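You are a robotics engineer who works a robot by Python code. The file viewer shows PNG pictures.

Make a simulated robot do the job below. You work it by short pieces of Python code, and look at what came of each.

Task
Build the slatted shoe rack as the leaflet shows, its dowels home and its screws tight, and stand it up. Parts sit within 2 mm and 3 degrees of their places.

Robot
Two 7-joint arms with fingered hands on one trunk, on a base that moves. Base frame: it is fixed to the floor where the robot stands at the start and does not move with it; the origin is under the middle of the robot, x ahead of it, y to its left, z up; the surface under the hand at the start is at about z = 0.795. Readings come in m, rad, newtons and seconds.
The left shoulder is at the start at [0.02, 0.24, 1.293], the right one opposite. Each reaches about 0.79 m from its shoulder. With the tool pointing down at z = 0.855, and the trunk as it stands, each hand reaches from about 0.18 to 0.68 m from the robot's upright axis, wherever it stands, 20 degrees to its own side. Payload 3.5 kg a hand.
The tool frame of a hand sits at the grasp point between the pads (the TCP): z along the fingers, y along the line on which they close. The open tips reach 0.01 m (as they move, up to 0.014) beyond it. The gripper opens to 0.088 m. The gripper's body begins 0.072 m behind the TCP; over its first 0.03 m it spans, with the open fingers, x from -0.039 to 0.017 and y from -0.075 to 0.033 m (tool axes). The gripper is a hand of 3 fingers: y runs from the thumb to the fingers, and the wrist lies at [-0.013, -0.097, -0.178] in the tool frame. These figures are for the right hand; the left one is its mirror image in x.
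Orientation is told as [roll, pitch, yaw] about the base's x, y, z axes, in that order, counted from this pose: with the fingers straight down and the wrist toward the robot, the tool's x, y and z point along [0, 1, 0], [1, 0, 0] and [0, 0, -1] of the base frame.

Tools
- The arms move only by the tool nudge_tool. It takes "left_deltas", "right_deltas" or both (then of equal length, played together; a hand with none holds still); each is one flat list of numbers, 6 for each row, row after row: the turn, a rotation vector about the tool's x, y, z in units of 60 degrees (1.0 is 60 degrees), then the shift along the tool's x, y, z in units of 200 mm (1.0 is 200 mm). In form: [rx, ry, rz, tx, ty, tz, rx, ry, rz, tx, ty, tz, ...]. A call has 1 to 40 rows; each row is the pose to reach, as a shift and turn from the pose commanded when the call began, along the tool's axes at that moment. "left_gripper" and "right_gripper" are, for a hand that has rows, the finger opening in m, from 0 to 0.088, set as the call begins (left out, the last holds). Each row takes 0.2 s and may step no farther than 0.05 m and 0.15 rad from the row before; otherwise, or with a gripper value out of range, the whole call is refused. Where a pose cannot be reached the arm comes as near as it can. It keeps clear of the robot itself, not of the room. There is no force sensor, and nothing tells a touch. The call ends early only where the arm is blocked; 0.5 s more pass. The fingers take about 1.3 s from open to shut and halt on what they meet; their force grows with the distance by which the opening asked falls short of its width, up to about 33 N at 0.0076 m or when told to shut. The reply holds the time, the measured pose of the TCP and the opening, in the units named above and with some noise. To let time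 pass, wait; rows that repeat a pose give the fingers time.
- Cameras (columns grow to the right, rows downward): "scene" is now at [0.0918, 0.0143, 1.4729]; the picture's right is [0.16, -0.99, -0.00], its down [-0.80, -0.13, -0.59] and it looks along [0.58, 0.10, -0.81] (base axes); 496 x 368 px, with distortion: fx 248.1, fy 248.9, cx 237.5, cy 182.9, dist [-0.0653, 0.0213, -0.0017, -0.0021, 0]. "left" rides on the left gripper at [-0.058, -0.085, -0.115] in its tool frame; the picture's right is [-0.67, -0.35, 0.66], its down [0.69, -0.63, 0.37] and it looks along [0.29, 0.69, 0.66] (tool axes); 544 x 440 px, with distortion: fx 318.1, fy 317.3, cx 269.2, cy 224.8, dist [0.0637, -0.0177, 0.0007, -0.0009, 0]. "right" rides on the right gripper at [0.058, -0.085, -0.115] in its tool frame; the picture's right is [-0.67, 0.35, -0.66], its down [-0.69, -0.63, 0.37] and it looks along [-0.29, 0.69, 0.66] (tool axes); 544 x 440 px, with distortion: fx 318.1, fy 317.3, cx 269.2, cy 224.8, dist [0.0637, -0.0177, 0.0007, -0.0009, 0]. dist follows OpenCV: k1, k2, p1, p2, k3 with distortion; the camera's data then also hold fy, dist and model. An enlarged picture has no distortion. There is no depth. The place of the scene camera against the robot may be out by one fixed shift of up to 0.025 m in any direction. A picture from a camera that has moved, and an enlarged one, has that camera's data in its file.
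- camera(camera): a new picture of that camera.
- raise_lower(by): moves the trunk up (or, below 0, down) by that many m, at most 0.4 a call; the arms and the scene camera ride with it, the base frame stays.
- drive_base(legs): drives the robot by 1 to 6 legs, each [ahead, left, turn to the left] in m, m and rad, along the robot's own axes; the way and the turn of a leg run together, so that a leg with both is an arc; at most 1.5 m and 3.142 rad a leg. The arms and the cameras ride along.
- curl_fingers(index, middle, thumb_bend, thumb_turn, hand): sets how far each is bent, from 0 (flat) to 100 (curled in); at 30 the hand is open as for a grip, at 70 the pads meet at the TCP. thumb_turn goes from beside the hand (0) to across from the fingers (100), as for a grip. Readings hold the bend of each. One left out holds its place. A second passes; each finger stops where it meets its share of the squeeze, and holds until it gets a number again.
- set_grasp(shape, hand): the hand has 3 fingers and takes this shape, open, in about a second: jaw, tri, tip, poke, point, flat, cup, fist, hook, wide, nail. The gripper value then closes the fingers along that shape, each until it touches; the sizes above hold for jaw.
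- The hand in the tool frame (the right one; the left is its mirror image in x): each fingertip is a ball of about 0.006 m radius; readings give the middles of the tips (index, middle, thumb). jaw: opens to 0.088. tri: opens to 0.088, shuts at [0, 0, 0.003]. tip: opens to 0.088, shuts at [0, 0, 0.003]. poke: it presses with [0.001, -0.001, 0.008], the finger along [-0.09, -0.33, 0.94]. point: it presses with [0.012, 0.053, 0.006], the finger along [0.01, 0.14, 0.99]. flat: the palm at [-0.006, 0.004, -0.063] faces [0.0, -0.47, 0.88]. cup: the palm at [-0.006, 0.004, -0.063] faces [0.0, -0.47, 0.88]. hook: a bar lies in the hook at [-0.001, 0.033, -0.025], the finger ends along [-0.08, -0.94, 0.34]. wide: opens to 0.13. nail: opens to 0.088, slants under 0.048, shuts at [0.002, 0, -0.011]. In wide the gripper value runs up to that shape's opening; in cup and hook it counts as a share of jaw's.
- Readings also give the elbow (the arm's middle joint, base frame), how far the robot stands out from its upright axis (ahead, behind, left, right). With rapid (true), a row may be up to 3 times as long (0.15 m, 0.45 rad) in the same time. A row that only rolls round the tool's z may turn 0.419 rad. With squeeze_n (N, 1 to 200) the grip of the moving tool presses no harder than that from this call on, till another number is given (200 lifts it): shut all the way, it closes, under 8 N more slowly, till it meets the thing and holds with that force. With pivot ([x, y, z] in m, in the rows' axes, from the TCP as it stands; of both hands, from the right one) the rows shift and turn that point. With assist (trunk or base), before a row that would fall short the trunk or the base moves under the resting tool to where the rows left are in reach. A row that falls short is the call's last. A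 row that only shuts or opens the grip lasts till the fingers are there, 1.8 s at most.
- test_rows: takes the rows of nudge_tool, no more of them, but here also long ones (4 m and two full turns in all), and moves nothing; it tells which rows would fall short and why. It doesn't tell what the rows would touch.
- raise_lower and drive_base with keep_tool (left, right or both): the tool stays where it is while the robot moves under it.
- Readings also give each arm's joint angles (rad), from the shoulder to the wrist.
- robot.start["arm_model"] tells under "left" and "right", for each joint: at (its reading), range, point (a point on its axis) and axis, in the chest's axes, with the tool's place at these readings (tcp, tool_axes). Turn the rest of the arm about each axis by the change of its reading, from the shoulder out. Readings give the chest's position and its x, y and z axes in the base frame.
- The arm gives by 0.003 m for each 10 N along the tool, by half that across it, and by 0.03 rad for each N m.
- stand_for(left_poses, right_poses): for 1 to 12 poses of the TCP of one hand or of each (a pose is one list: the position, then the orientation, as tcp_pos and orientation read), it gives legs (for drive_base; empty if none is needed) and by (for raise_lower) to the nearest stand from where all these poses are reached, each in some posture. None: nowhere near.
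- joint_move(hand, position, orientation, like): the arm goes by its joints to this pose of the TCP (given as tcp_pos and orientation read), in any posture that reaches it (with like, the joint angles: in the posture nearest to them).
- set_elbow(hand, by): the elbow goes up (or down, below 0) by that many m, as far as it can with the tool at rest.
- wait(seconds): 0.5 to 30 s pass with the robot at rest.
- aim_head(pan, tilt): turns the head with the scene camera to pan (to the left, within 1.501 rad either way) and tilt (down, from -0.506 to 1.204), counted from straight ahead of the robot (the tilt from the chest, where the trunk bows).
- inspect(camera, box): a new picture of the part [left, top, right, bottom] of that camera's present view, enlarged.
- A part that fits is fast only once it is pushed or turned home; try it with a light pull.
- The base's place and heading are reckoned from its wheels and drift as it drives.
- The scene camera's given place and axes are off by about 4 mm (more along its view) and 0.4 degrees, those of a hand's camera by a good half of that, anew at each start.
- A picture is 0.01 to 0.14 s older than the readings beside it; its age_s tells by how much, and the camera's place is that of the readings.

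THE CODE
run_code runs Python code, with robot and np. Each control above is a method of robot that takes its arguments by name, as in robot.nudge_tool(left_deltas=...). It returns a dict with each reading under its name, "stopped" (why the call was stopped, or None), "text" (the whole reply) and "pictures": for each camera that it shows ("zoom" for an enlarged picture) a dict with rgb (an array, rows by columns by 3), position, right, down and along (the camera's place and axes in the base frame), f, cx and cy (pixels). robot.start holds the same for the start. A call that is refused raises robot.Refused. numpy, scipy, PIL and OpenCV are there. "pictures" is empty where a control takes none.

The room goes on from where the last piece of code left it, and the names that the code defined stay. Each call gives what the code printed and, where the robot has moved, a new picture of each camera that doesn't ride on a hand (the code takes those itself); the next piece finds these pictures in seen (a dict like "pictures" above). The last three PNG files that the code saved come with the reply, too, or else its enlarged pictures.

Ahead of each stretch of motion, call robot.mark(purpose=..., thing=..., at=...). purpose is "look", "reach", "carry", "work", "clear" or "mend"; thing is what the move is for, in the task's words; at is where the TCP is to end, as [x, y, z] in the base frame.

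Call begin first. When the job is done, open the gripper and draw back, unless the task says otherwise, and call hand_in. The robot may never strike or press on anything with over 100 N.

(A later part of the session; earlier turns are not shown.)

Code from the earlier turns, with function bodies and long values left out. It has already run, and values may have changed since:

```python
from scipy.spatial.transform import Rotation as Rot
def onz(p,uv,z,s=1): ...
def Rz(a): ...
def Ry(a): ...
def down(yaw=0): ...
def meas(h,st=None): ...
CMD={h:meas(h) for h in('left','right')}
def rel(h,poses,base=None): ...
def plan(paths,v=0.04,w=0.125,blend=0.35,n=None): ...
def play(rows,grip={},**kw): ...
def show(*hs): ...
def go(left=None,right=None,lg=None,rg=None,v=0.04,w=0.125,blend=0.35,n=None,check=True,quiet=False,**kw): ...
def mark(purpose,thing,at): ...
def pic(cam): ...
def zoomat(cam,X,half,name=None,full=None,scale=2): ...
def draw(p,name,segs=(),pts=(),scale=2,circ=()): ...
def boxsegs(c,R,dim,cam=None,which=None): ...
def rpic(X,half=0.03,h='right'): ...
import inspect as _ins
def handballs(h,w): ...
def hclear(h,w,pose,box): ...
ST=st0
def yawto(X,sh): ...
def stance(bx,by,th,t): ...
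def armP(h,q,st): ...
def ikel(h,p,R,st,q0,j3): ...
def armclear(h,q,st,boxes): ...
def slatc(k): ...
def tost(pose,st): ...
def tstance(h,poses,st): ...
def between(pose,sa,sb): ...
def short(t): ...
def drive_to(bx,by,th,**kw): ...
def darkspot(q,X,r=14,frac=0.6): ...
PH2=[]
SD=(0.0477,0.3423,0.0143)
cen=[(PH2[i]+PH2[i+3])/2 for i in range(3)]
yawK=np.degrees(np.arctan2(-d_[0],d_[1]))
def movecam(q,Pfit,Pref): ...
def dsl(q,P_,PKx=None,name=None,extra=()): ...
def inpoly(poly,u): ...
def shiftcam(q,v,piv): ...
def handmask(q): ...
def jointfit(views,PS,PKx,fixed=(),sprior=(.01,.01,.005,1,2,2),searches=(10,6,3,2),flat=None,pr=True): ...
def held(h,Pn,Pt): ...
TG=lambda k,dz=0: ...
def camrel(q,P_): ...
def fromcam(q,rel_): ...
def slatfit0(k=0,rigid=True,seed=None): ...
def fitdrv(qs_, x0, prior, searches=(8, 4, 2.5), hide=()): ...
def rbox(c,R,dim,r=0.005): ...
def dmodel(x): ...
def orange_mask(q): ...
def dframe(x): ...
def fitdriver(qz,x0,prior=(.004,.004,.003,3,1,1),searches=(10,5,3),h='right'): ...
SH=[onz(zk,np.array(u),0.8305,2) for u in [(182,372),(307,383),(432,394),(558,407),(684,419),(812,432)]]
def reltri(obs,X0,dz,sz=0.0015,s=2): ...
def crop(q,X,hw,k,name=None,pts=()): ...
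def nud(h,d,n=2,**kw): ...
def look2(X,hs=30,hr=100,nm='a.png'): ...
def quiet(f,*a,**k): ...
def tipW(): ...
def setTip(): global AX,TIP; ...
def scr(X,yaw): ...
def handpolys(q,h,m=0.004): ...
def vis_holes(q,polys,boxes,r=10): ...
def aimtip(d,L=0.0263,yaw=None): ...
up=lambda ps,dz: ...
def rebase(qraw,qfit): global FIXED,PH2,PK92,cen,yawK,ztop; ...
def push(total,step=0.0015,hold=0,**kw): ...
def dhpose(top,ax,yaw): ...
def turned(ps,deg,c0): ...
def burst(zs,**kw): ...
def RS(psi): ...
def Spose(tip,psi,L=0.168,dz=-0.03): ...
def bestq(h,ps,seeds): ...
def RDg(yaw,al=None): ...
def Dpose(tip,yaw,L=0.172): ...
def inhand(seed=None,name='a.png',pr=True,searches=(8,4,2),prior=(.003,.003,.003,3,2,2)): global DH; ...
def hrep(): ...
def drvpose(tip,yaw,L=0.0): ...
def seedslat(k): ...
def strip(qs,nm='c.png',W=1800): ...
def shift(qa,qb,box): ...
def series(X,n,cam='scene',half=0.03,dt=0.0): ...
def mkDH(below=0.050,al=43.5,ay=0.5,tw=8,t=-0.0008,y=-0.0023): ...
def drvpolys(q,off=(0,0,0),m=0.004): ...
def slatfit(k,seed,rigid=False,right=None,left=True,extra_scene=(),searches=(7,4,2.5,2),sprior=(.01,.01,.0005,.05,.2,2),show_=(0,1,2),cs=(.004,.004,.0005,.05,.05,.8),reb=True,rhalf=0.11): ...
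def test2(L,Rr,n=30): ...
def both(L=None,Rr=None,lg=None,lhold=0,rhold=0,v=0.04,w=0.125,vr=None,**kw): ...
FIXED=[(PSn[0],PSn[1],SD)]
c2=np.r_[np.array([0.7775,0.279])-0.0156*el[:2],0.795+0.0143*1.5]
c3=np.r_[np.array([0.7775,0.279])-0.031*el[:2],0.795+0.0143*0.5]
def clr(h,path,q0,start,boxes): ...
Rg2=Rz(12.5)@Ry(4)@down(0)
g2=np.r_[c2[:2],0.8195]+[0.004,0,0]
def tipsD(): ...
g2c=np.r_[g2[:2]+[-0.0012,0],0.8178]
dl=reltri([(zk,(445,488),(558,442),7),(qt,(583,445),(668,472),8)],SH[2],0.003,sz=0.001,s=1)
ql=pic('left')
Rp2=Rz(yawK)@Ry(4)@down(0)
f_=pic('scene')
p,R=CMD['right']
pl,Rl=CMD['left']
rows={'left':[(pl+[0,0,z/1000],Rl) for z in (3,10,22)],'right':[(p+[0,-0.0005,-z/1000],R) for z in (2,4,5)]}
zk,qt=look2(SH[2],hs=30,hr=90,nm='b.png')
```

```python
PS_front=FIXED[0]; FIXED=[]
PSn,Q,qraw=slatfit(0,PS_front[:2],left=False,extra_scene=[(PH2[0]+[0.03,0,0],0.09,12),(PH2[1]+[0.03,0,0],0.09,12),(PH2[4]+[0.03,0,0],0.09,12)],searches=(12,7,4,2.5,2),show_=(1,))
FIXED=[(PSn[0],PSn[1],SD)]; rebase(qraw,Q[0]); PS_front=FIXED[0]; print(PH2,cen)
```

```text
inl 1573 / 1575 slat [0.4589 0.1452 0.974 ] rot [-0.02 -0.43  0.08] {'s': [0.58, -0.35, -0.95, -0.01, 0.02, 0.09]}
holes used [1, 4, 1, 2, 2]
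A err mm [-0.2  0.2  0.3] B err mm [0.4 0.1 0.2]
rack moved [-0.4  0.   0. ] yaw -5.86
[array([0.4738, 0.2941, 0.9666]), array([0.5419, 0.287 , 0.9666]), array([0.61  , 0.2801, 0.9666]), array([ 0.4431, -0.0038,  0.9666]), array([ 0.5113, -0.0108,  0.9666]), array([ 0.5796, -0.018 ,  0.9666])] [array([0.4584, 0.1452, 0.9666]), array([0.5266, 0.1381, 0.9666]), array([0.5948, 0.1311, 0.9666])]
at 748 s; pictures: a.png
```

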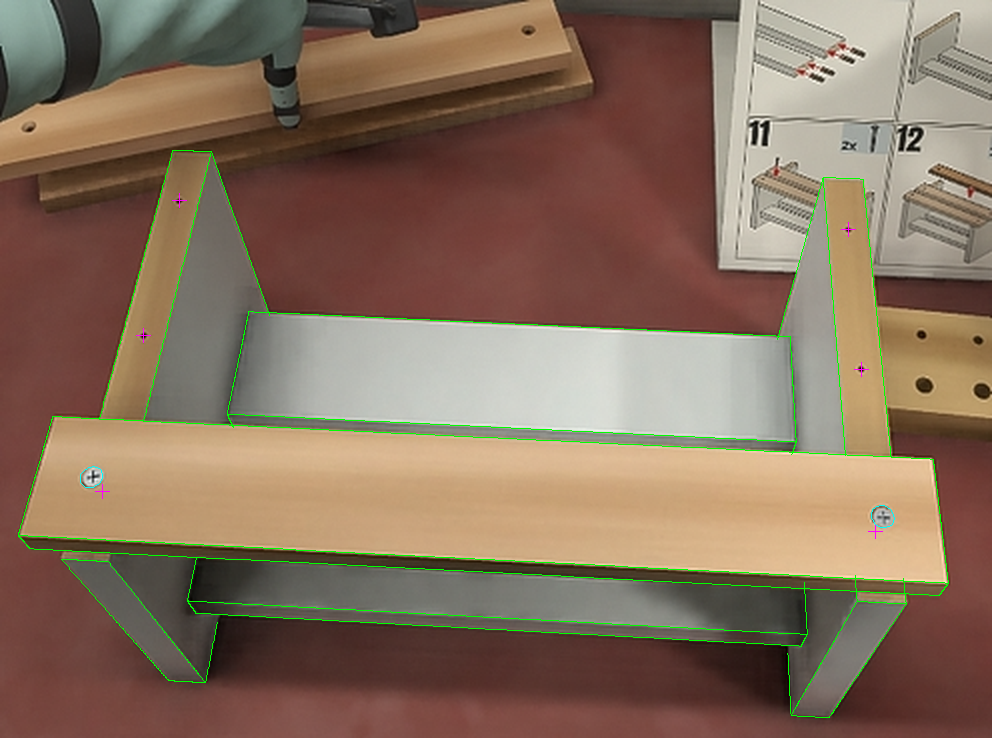

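```python
p,R=CMD['right']; pl,Rl=CMD['left']
Rp2=Rz(yawK)@Ry(4)@down(0); hv=np.r_[cen[1][:2]+[0.0045,0],0.989]
Lp=[(pl+[-0.004,-0.004,0.07],Rl),(np.array([0.755,0.24,1.012]),Rz(10)@Ry(4)@down(0)),(np.array([0.62,0.16,1.018]),Rz(-3)@Ry(4)@down(0)),(hv+[0.004,0,0.024],Rp2),(hv,Rp2)]
rowsL=plan({'left':Lp},0.034,0.1,0.35)['left']
rowsR=[(p+[0,0,z/1000],R) for z in (3,9,17,27,38)]
keep=CMD['right']; CMD['right']=rowsR[-1]
Rw=[drvpose(SH[2]+[0.002,0.002,0.13],22),drvpose(np.array([0.55,-0.085,1.035]),34)]
rowsR+=plan({'right':Rw},0.026,0.08,0.35)['right']; CMD['right']=keep
N=max(len(rowsL),len(rowsR)); print(len(rowsL),len(rowsR)); rows={'left':rowsL+[rowsL[-1]]*(N-len(rowsL)),'right':rowsR+[rowsR[-1]]*(N-len(rowsR))}
t=robot.test_rows(**{h+'_deltas':rel(h,rows[h]) for h in rows})['text']; print(t[:100]); assert 'fall short' not in t
play(rows); show('left','right'); print(ST['left_fingertips'])
q=inhand(searches=(14,8,4,2)); hrep()
seed=(np.r_[cen[1][:2],0.987],Rz(yawK))
for nm,qq in(('a.png',zoomat('scene',[0.52,0.14,0.97],0.2)),('b.png',pic('left')),('c.png',rpic(np.array([0.52,-0.03,0.98]),0.11))): dsl(qq,seed,name=nm,extra=FIXED)
```

```text
15 15
every row is in reach
left fingertips at the last pose, as now bent (base frame): [[0.556, 0.131, 0.
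left pos [0.5317 0.1385 0.9902] err mm [0.6 0.4 1.2] rot err deg [-0.14 -0.26  0.08] w 0.0421 t 751.5
right pos [ 0.5503 -0.0813  1.2076] err mm [ 0.  -0.1  0.8] rot err deg [ 0.09 -0.04  0.37] w 0.0356 t 751.5
[[-0.005, 0.0265, 0.0033], [0.0089, 0.0275, 0.0032], [-0.0002, -0.0281, 0.0014]]
  inliers [[(143, 143)]]
751.5 pinch below top 53.6 off t,y [-4.7 -1.8] alpha 41.53 ay 2.85 twist 15.1 tip [-117.     6.7  127. ] world tilt [-1.09  0.31]
at 752 s; pictures: scene, a.png, b.png, c.png
```

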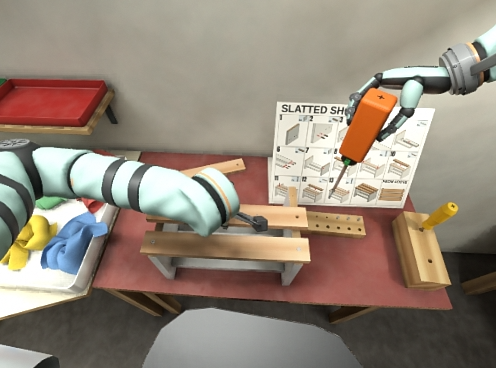

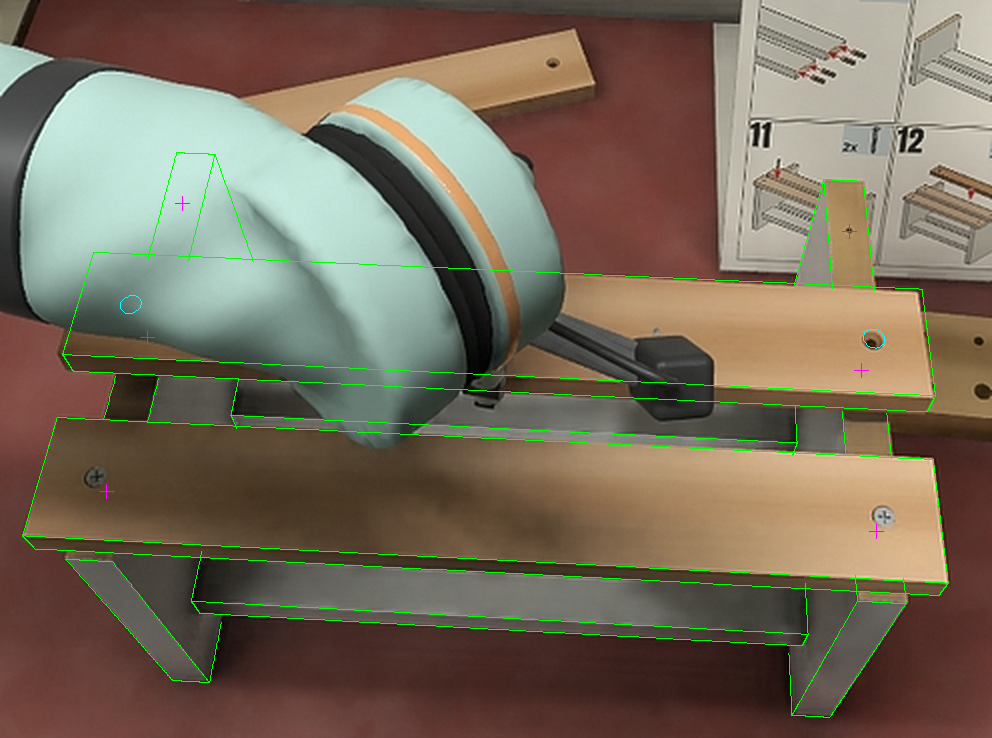

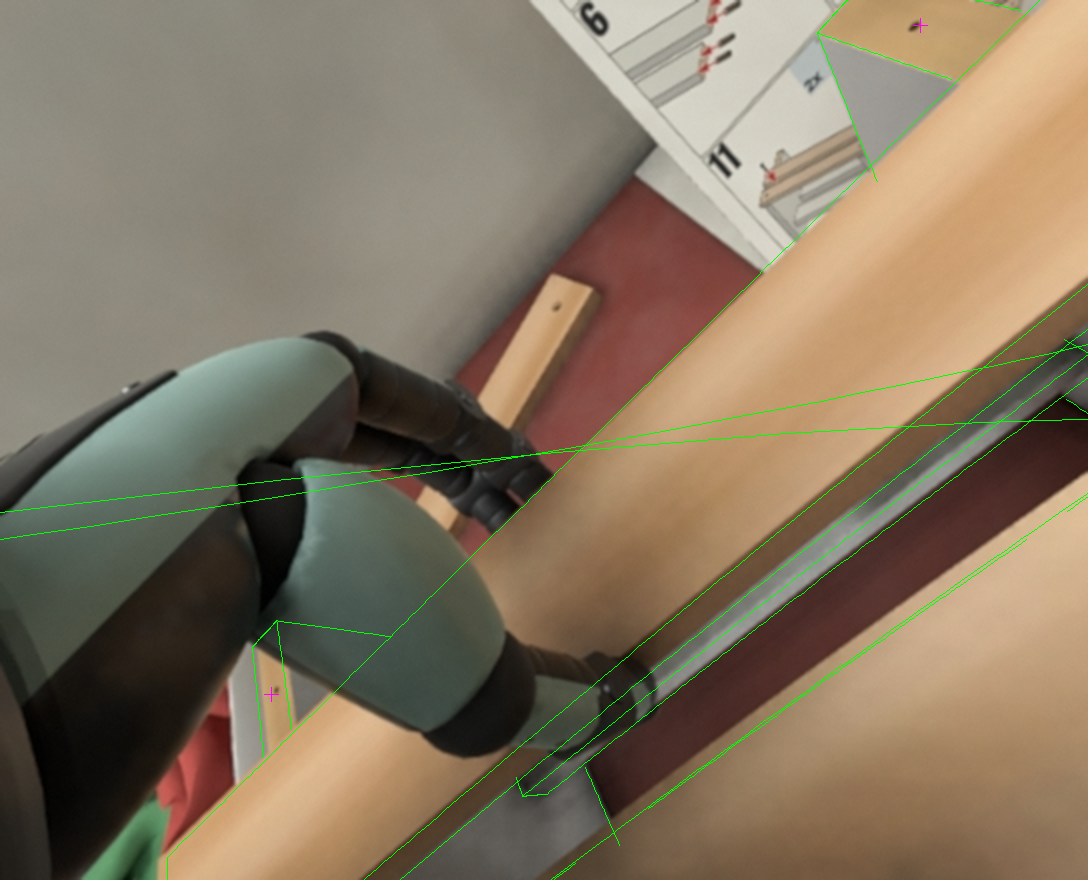

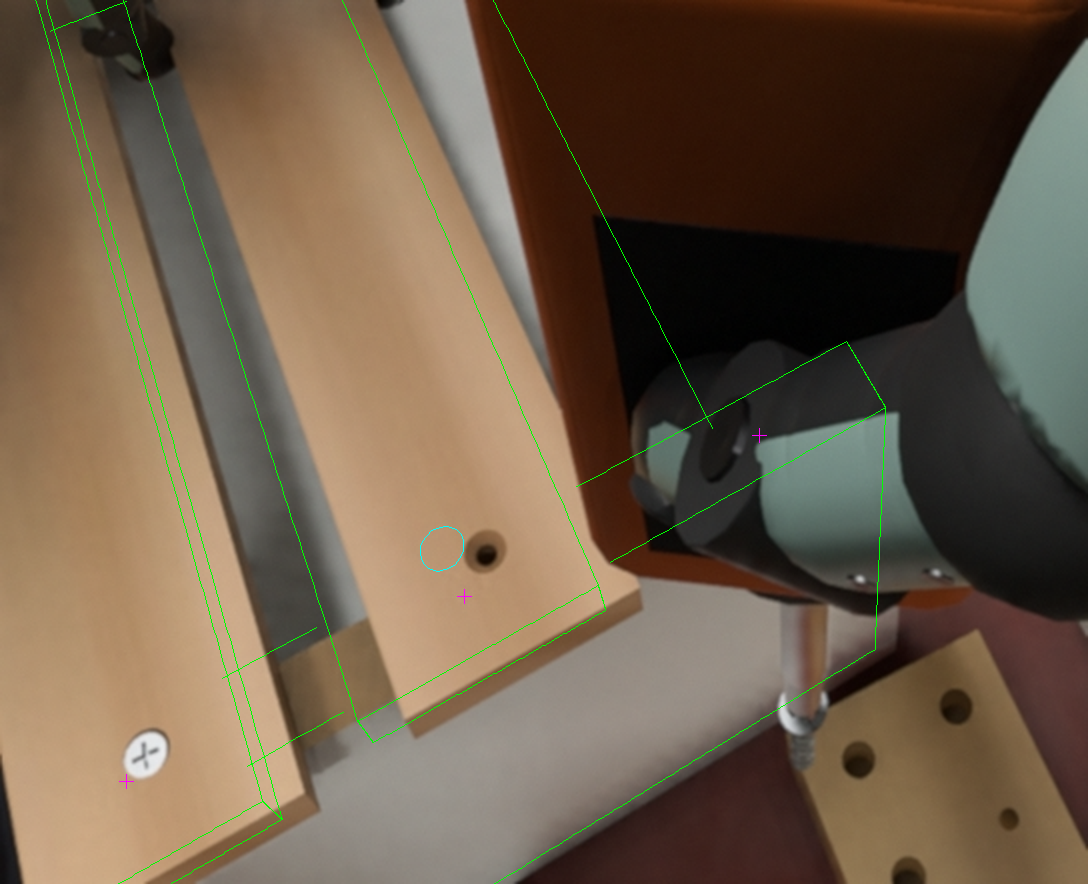

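```python
PSm,Q,qraw=slatfit(1,seed,right=np.array([0.52,-0.0,0.98]),rhalf=0.13,searches=(12,7,4,2.5,2),sprior=(.01,.01,.01,2,2,2),show_=(1,2,3),cs=(.001,.001,.001,.05,.05,.15))
print(np.round(Rot.from_matrix(Rz(-yawK)@PSm[1]).as_euler('xyz',degrees=True),2))
```

```text
inl 1105 / 1108 slat [0.5249 0.1391 0.9884] rot [1.69 0.64 0.67] {'l': [1.11, 1.12, 0.32, -0.0, -0.11, -0.02], 'r': [0.26, -1.34, 0.31, 0.12, -0.16, 0.73], 's': [-0.02, 0.14, -0.74, 0.01, 0.01, -0.01]}
holes used [1, 1, 2, 0]
A err mm [-3.5  1.4 18.8] B err mm [-0.1  1.1 10.4]
[1.62 0.8  0.68]
at 752 s; pictures: a.png, b.png, c.png
```

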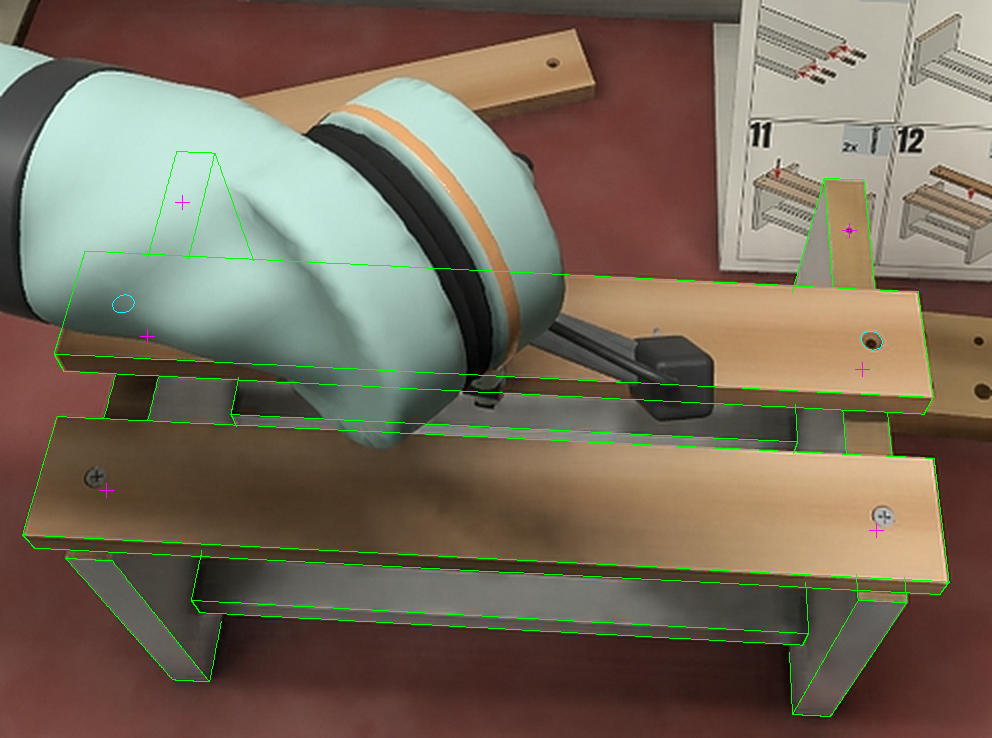

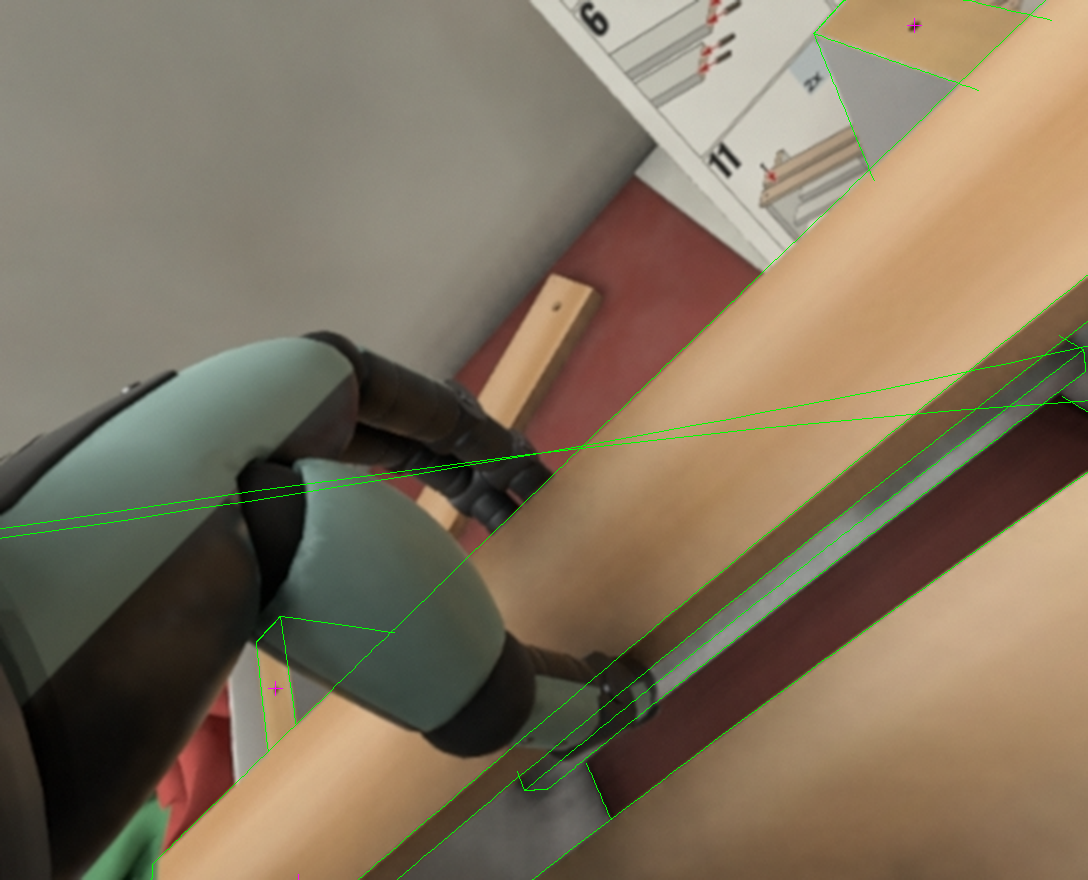

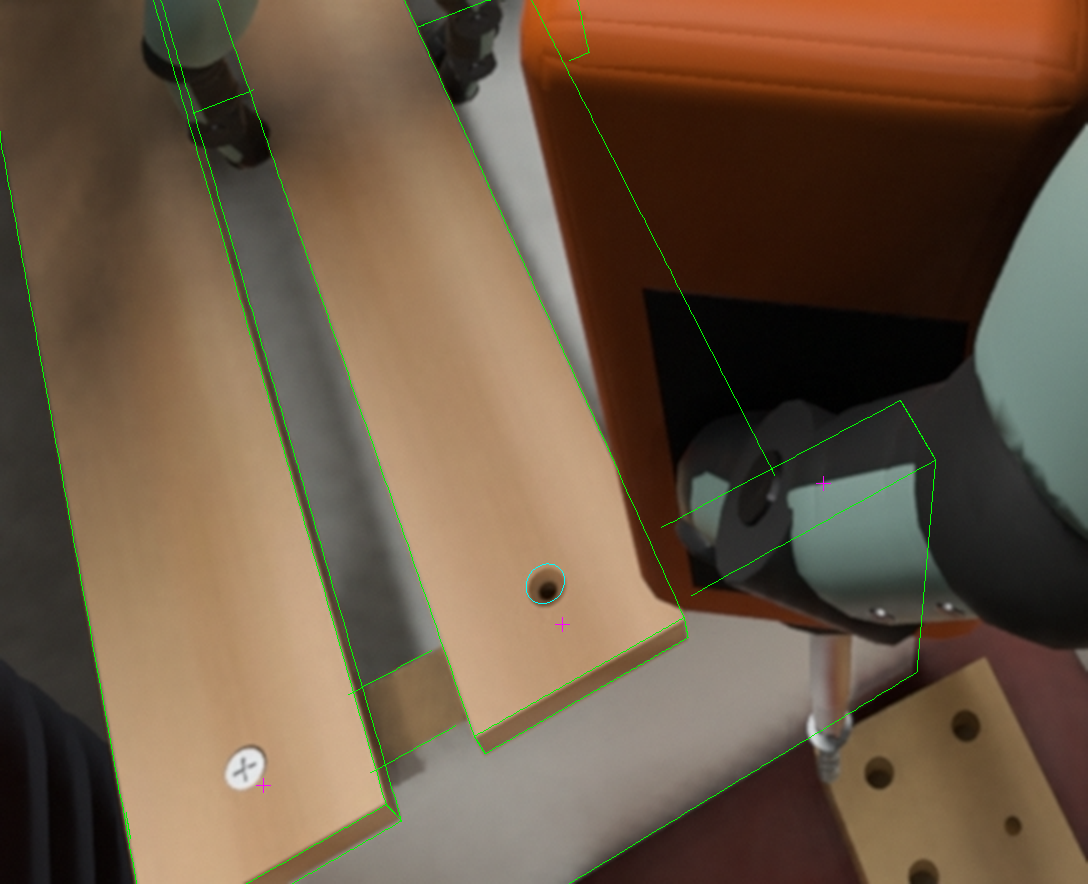

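```python
go(left=[held('left',PSm,TG(1,0.002))],n=3)
PSm,Q,qraw=slatfit(1,TG(1,0.002),right=np.array([0.52,-0.0,0.98]),rhalf=0.13,searches=(10,7,4,2.5,2),sprior=(.01,.01,.01,2,2,2),show_=(1,3),cs=(.001,.001,.001,.05,.05,.15))
print(np.round(Rot.from_matrix(Rz(-yawK)@PSm[1]).as_euler('xyz',degrees=True),2))
```

```text
left pos [0.5322 0.1388 0.9772] err mm [-0.6  1.8  0.7] rot err deg [0.36 0.04 0.08] w 0.0421 t 752.4
inl 1052 / 1056 slat [0.527  0.1383 0.9753] rot [-0.07  0.25 -0.14] {'l': [-0.23, 1.53, 1.85, -0.15, -0.1, 0.02], 'r': [-0.11, -0.69, 0.34, 0.16, -0.15, 0.65], 's': [-0.1, 0.1, -0.55, 0.01, 0.01, -0.02]}
holes used [1, 1, 0, 0]
A err mm [0.8 0.2 1.3] B err mm [0.  0.2 1.8]
[-0.09  0.24 -0.14]
at 753 s; pictures: scene, a.png, b.png
```

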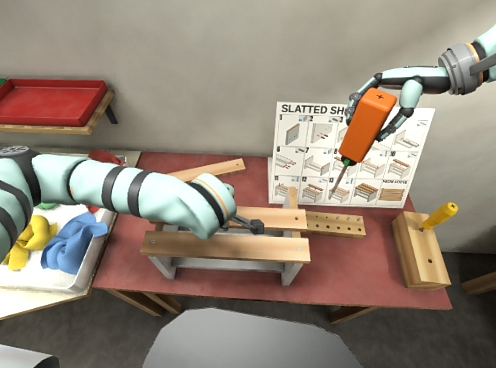

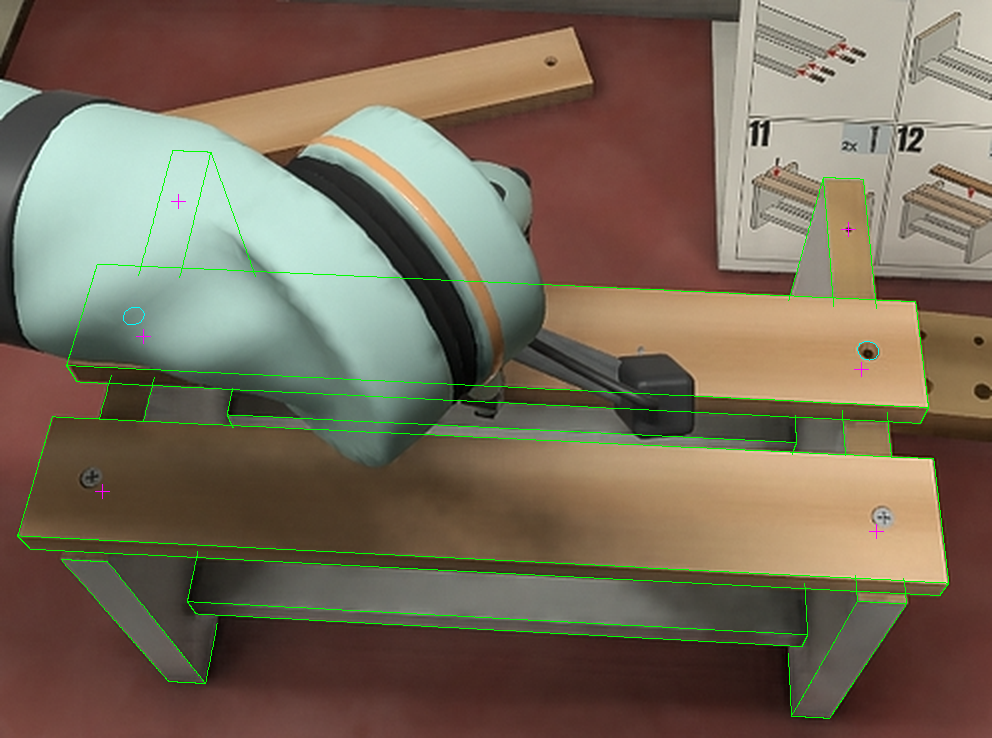

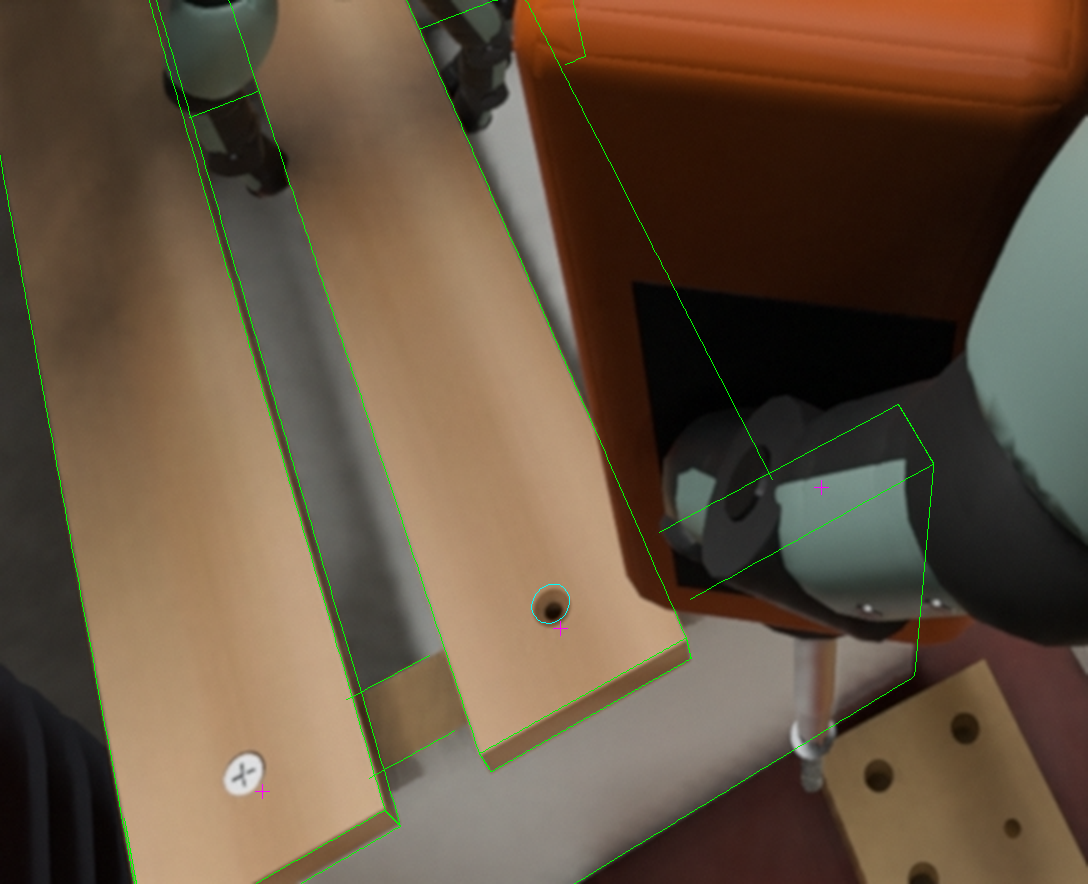

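```python
q=inhand(searches=(14,8,4,2)); hrep()
pl,Rl=CMD['left']; HB1=np.r_[PH2[4][:2],0.9812]; offBm=np.array([0.0065,-0.0043,-0.0045])
Rp=[drvpose(HB1+offBm+[0.006,-0.012,0.022],39,0.0263),drvpose(HB1+offBm+[0,0,0.009],40,0.0263)]
rowsR=plan({'right':Rp},0.022,0.06,0.35)['right']; rowsL=[(pl+[-0.0004,-0.0001,-z/1000],Rl) for z in (1.5,3)]; rowsL+=[rowsL[-1]]*(len(rowsR)-2)
mark('carry','screw 3 for the middle slat',Rp[-1][0])
play({'left':rowsL,'right':rowsR}); show('left','right')
PSm,Q,qraw=slatfit(1,TG(1,0.0002),right=np.array([0.50,-0.0,0.98]),rhalf=0.13,searches=(10,7,4,2.5,2),sprior=(.01,.01,.001,.3,1,2),show_=(1,),cs=(.001,.001,.001,.05,.05,.15))
q=inhand(searches=(14,8,4,2),name='c.png'); hrep()
zk,qt=look2(HB1+[0,0,0.010],hs=75,hr=150,nm='b.png')
```

```text
inliers [[(143, 144)]]
752.4 pinch below top 53.9 off t,y [-4.4 -1.9] alpha 41.33 ay 2.04 twist 13.8 tip [-116.3    4.1  127.4] world tilt [-1.87  0.03]
left pos [0.5325 0.1382 0.9759] err mm [0.1 1.3 2.4] rot err deg [-0.25 -0.23  0.05] w 0.0421 t 754.1
right pos [ 0.5174 -0.009   1.1863] err mm [0.  2.4 1.8] rot err deg [-0.07  0.05  0.16] w 0.0356 t 754.1
inl 921 / 927 slat [0.527  0.1376 0.974 ] rot [-0.08 -0.78 -0.35] {'l': [-0.57, 0.21, 1.8, -0.01, -0.09, -0.0], 'r': [0.03, -1.19, 2.95, 0.13, -0.26, 0.38], 's': [0.01, 0.04, -0.52, 0.0, 0.02, -0.01]}
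holes used [1, 1, 0, 1]
A err mm [ 1.4 -0.6  0.3] B err mm [-0.4 -0.4  0.3]
  inliers [[(146, 148)]]
754.1 pinch below top 53.6 off t,y [-4.5 -1.8] alpha 41.02 ay 2.03 twist 13.8 tip [-115.9    4.2  128.2] world tilt [-0.21  0.23]
split 900
at 754 s; pictures: scene, a.png, b.png
```

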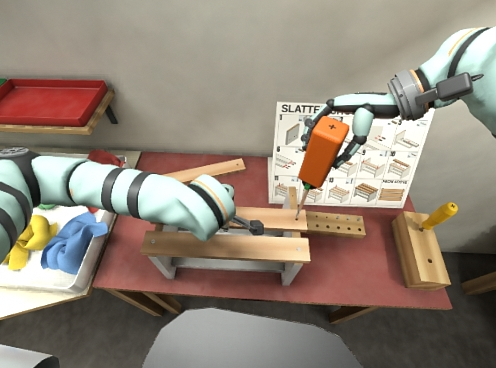

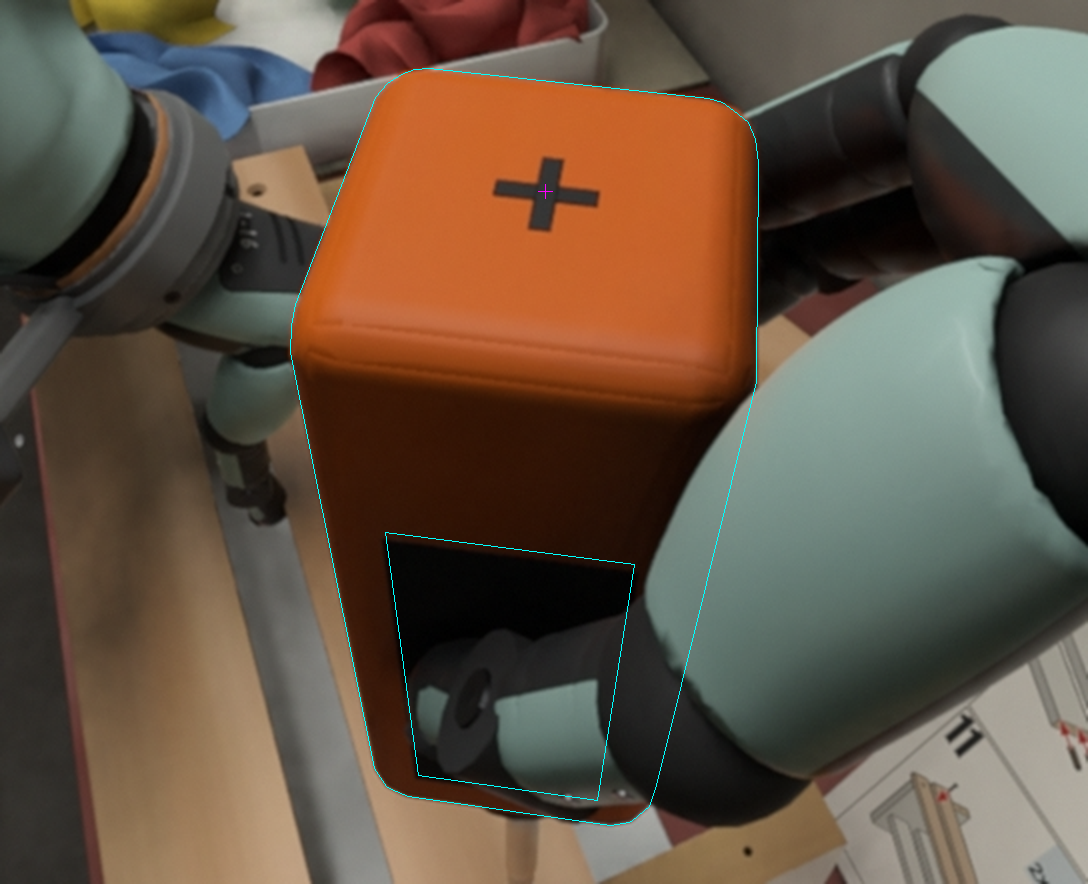

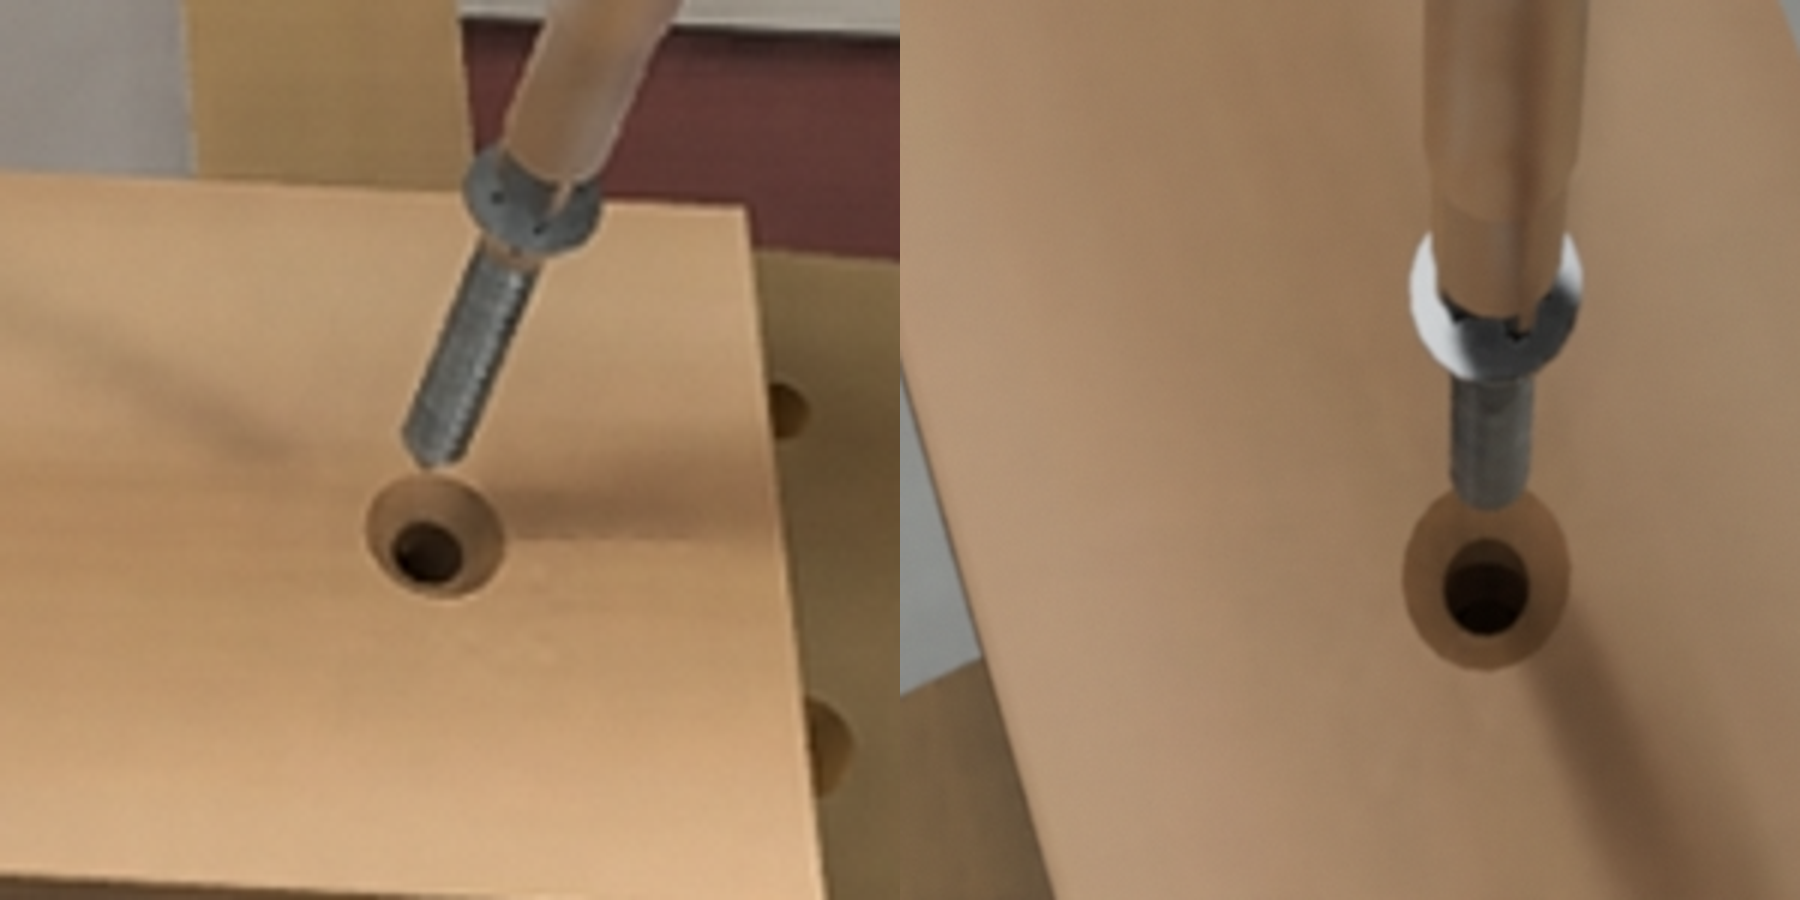

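```python
for it in range(2):
    PSm,Q,qraw=slatfit(1,PSm,right=np.array([0.50,-0.0,0.98]),rhalf=0.13,extra_scene=[(PH2[0]+[0.03,-0.02,0],0.07,12),(PH2[4]+[0.0,0.0,0.01],0.07,12)],searches=(5,3,2),sprior=(.01,.01,.0005,.1,.3,2),show_=(2,3,4),cs=(.001,.001,.001,.05,.05,.15))
```

```text
inl 1132 / 1136 slat [0.5272 0.1377 0.974 ] rot [-0.09 -0.87 -0.43] {'l': [-0.37, -0.1, 1.77, 0.07, -0.06, -0.02], 'r': [-0.09, -1.15, 2.92, 0.13, -0.27, 0.35], 's': [0.04, 0.19, -0.43, 0.01, 0.02, -0.03]}
holes used [1, 1, 0, 1, 0, 1]
A err mm [ 1.8 -0.5  0.3] B err mm [-0.5 -0.3  0.3]
inl 1130 / 1134 slat [0.5271 0.1377 0.974 ] rot [-0.1  -0.94 -0.42] {'l': [-0.34, -0.04, 1.7, 0.07, -0.06, -0.04], 'r': [-0.13, -1.07, 2.88, 0.13, -0.27, 0.35], 's': [0.04, 0.18, -0.43, 0.01, 0.02, -0.03]}
holes used [1, 1, 0, 1, 0, 1]
A err mm [ 1.7 -0.5  0.3] B err mm [-0.4 -0.3  0.3]
at 754 s; pictures: a.png, b.png, c.png
```

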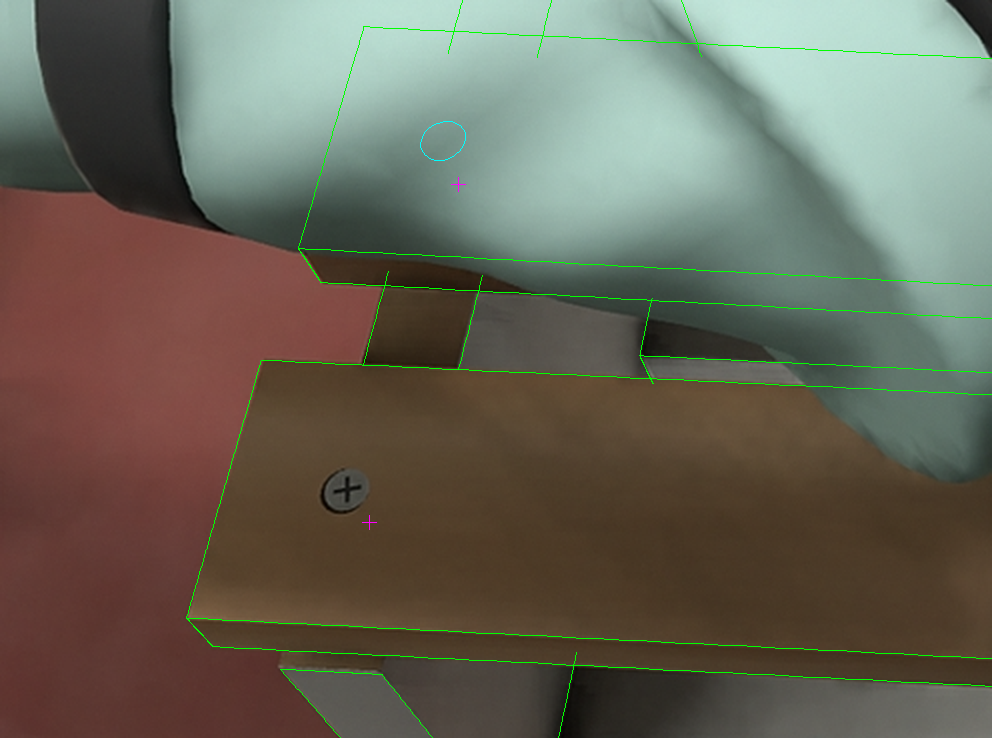

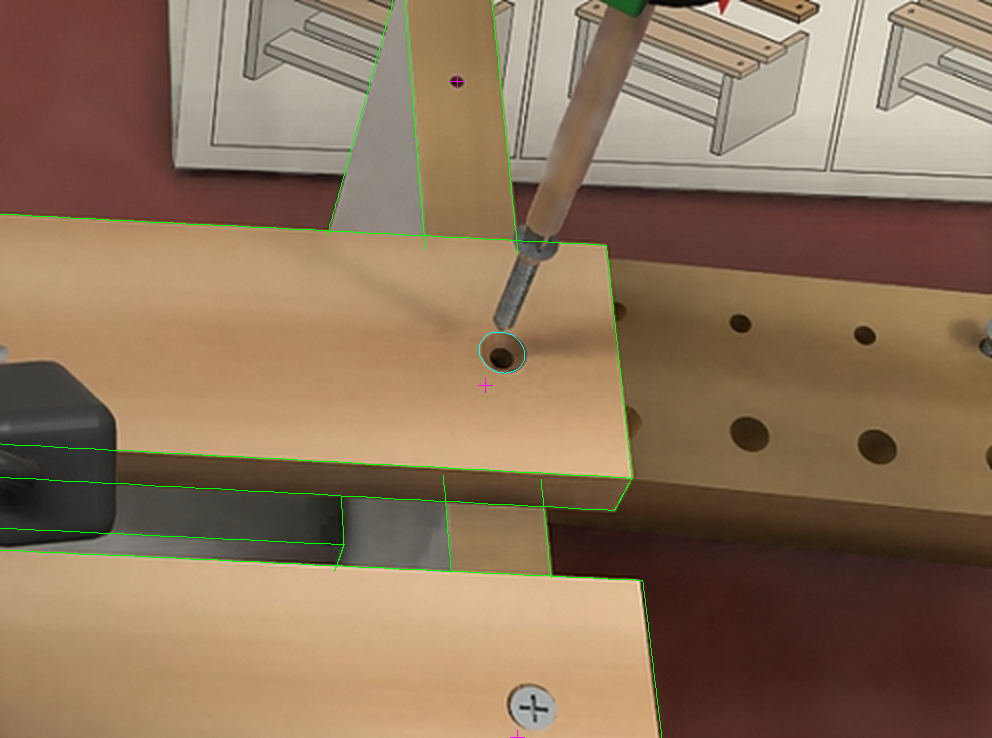

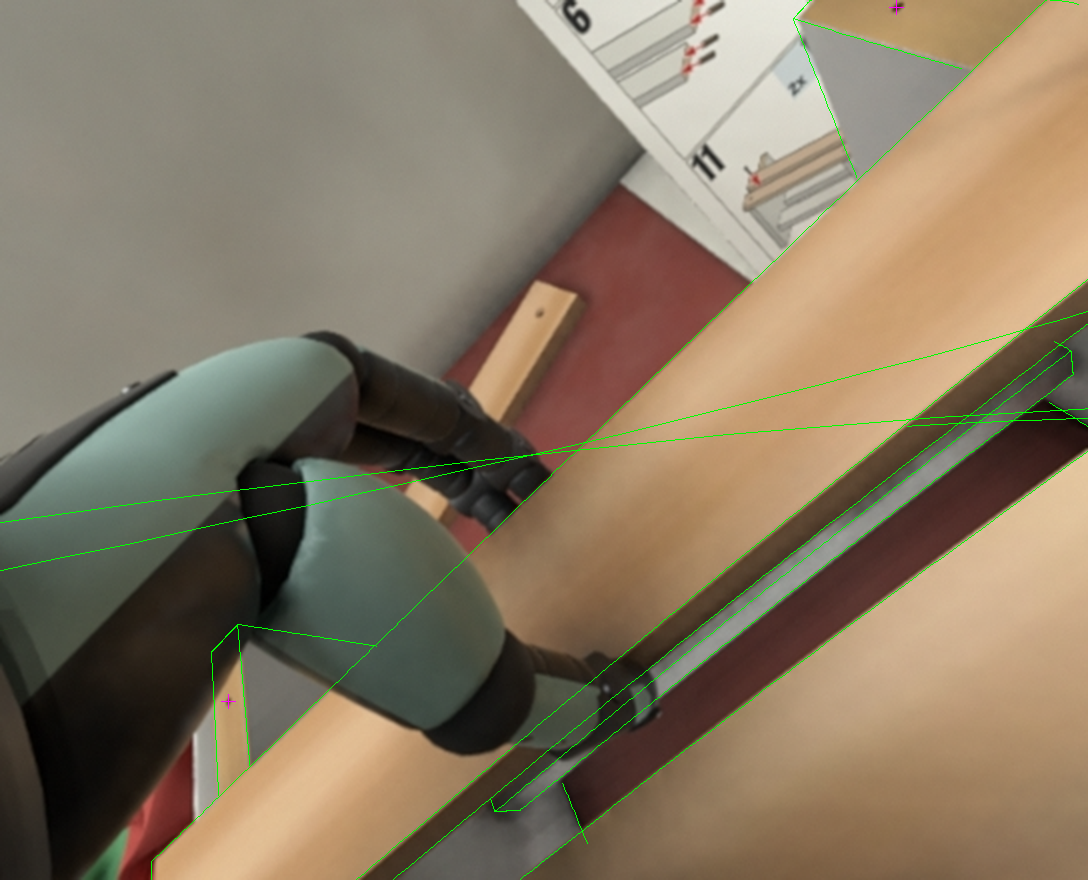

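```python
pl,Rl=CMD['left']; mark('mend','middle slat',pl)
Rn=Rz(0.55)@Rl; pn=pl+[-0.0006,0.0003,0]
play({'left':[(pl+[0,0,0.0022],Rl),(pn+[0,0,0.0025],Rn),(pn+[0,0,0.0018],Rn),(pn+[0,0,0.0004],Rn)]}); show('left')
fitm=lambda seed,k=1,**kw: slatfit(k,seed,right=PH2[3+k]+[-0.01,0.01,0.014],rhalf=0.13,extra_scene=[(PH2[k]+[-0.04,-0.02,0],0.07,12),(PH2[3+k]+[0.0,0.0,0.01],0.07,12)],searches=(8,5,3,2),sprior=(.01,.01,.0005,.1,.3,2),cs=(.001,.001,.001,.05,.05,.15),**kw)
PSm,Q,qraw=fitm(TG(1,0.0002),show_=(2,3))
```

```text
left pos [0.5321 0.1376 0.9767] err mm [0.3 0.4 2.8] rot err deg [-0.13 -0.19  0.01] w 0.0421 t 755.4
inl 1131 / 1135 slat [0.5259 0.138  0.974 ] rot [-0.01 -0.2  -0.26] {'l': [0.44, -0.24, 1.35, -0.01, -0.03, 0.03], 'r': [0.23, -1.33, 2.81, 0.07, -0.28, 0.31], 's': [0.13, 0.23, -0.4, 0.01, 0.02, -0.04]}
holes used [1, 1, 0, 1, 0, 1]
A err mm [ 0.  -0.1  0.3] B err mm [-1.3 -0.   0.2]
at 755 s; pictures: scene, a.png, b.png
```

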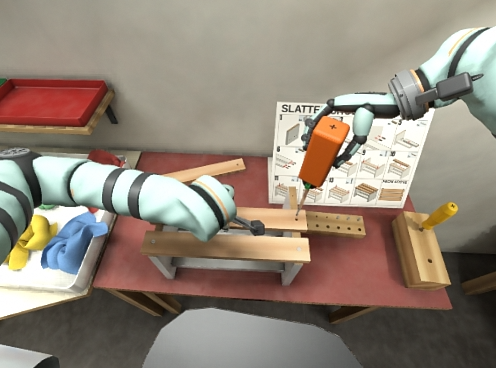

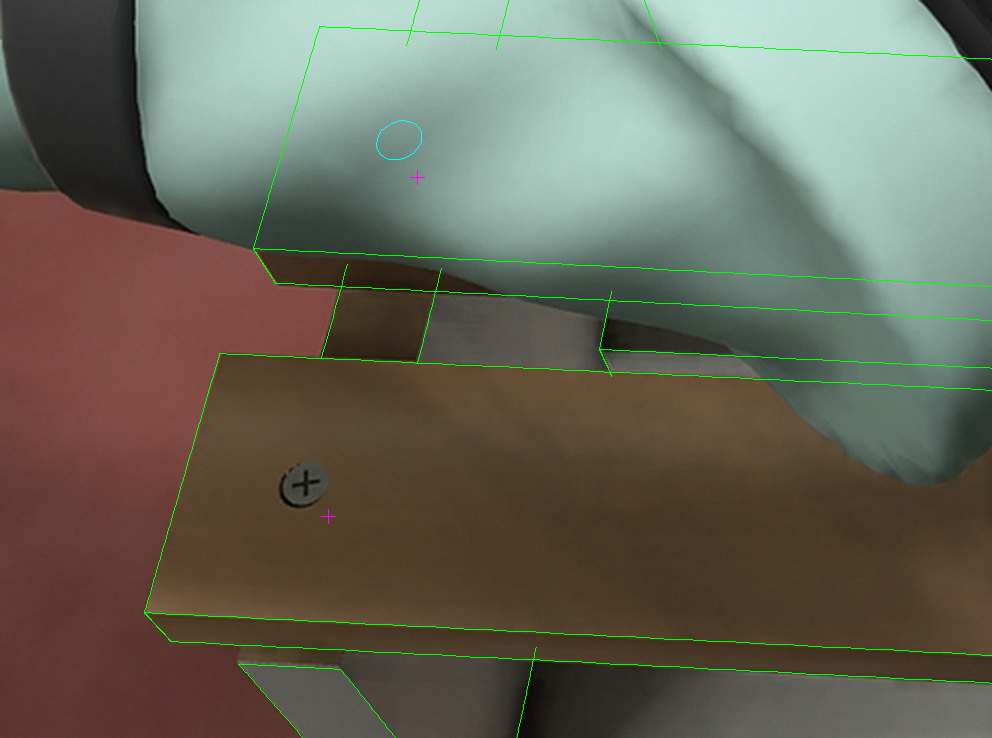

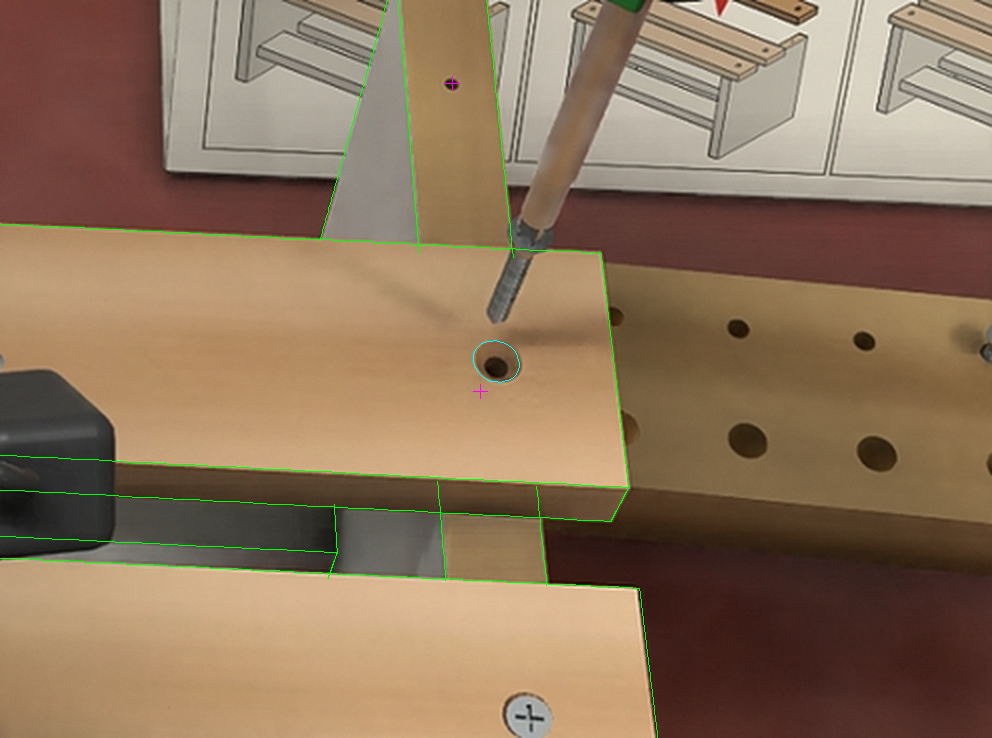

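```python
pl,Rl=CMD['left']
Rn=Rz(0.3)@Rl; pn=pl+[0.0006,0,0]
play({'left':[(pn+[0,0,0.0018],Rn),(pn+[0,0,0.0016],Rn),(pn+[0,0,0.0],Rn)]}); show('left')
PSm,Q,qraw=fitm(TG(1,0.0002),show_=())
q=inhand(searches=(14,8,4,2),name='c.png'); hrep()
zk,qt=look2(HB1+[0,0,0.010],hs=75,hr=150,nm='b.png')
```

```text
left pos [0.5323 0.1381 0.9756] err mm [-0.1  0.9  1.7] rot err deg [-0.29 -0.12  0.23] w 0.0425 t 756.2
inl 1112 / 1118 slat [0.5272 0.1379 0.974 ] rot [-0.01 -0.19 -0.02] {'l': [-0.16, 0.33, 0.94, 0.06, -0.03, -0.11], 'r': [0.33, -1.61, 2.77, 0.08, -0.27, 0.31], 's': [0.08, 0.28, -0.45, 0.02, 0.02, -0.09]}
holes used [1, 1, 0, 1, 0, 1]
A err mm [ 0.7 -0.2  0.3] B err mm [ 0.6 -0.2  0.2]
  inliers [[(142, 142)]]
756.2 pinch below top 53.4 off t,y [-4.8 -1.8] alpha 41.24 ay 2.68 twist 14.5 tip [-116.7    6.2  127.7] world tilt [0.43 0.48]
split 900
at 756 s; pictures: scene, a.png, b.png
```

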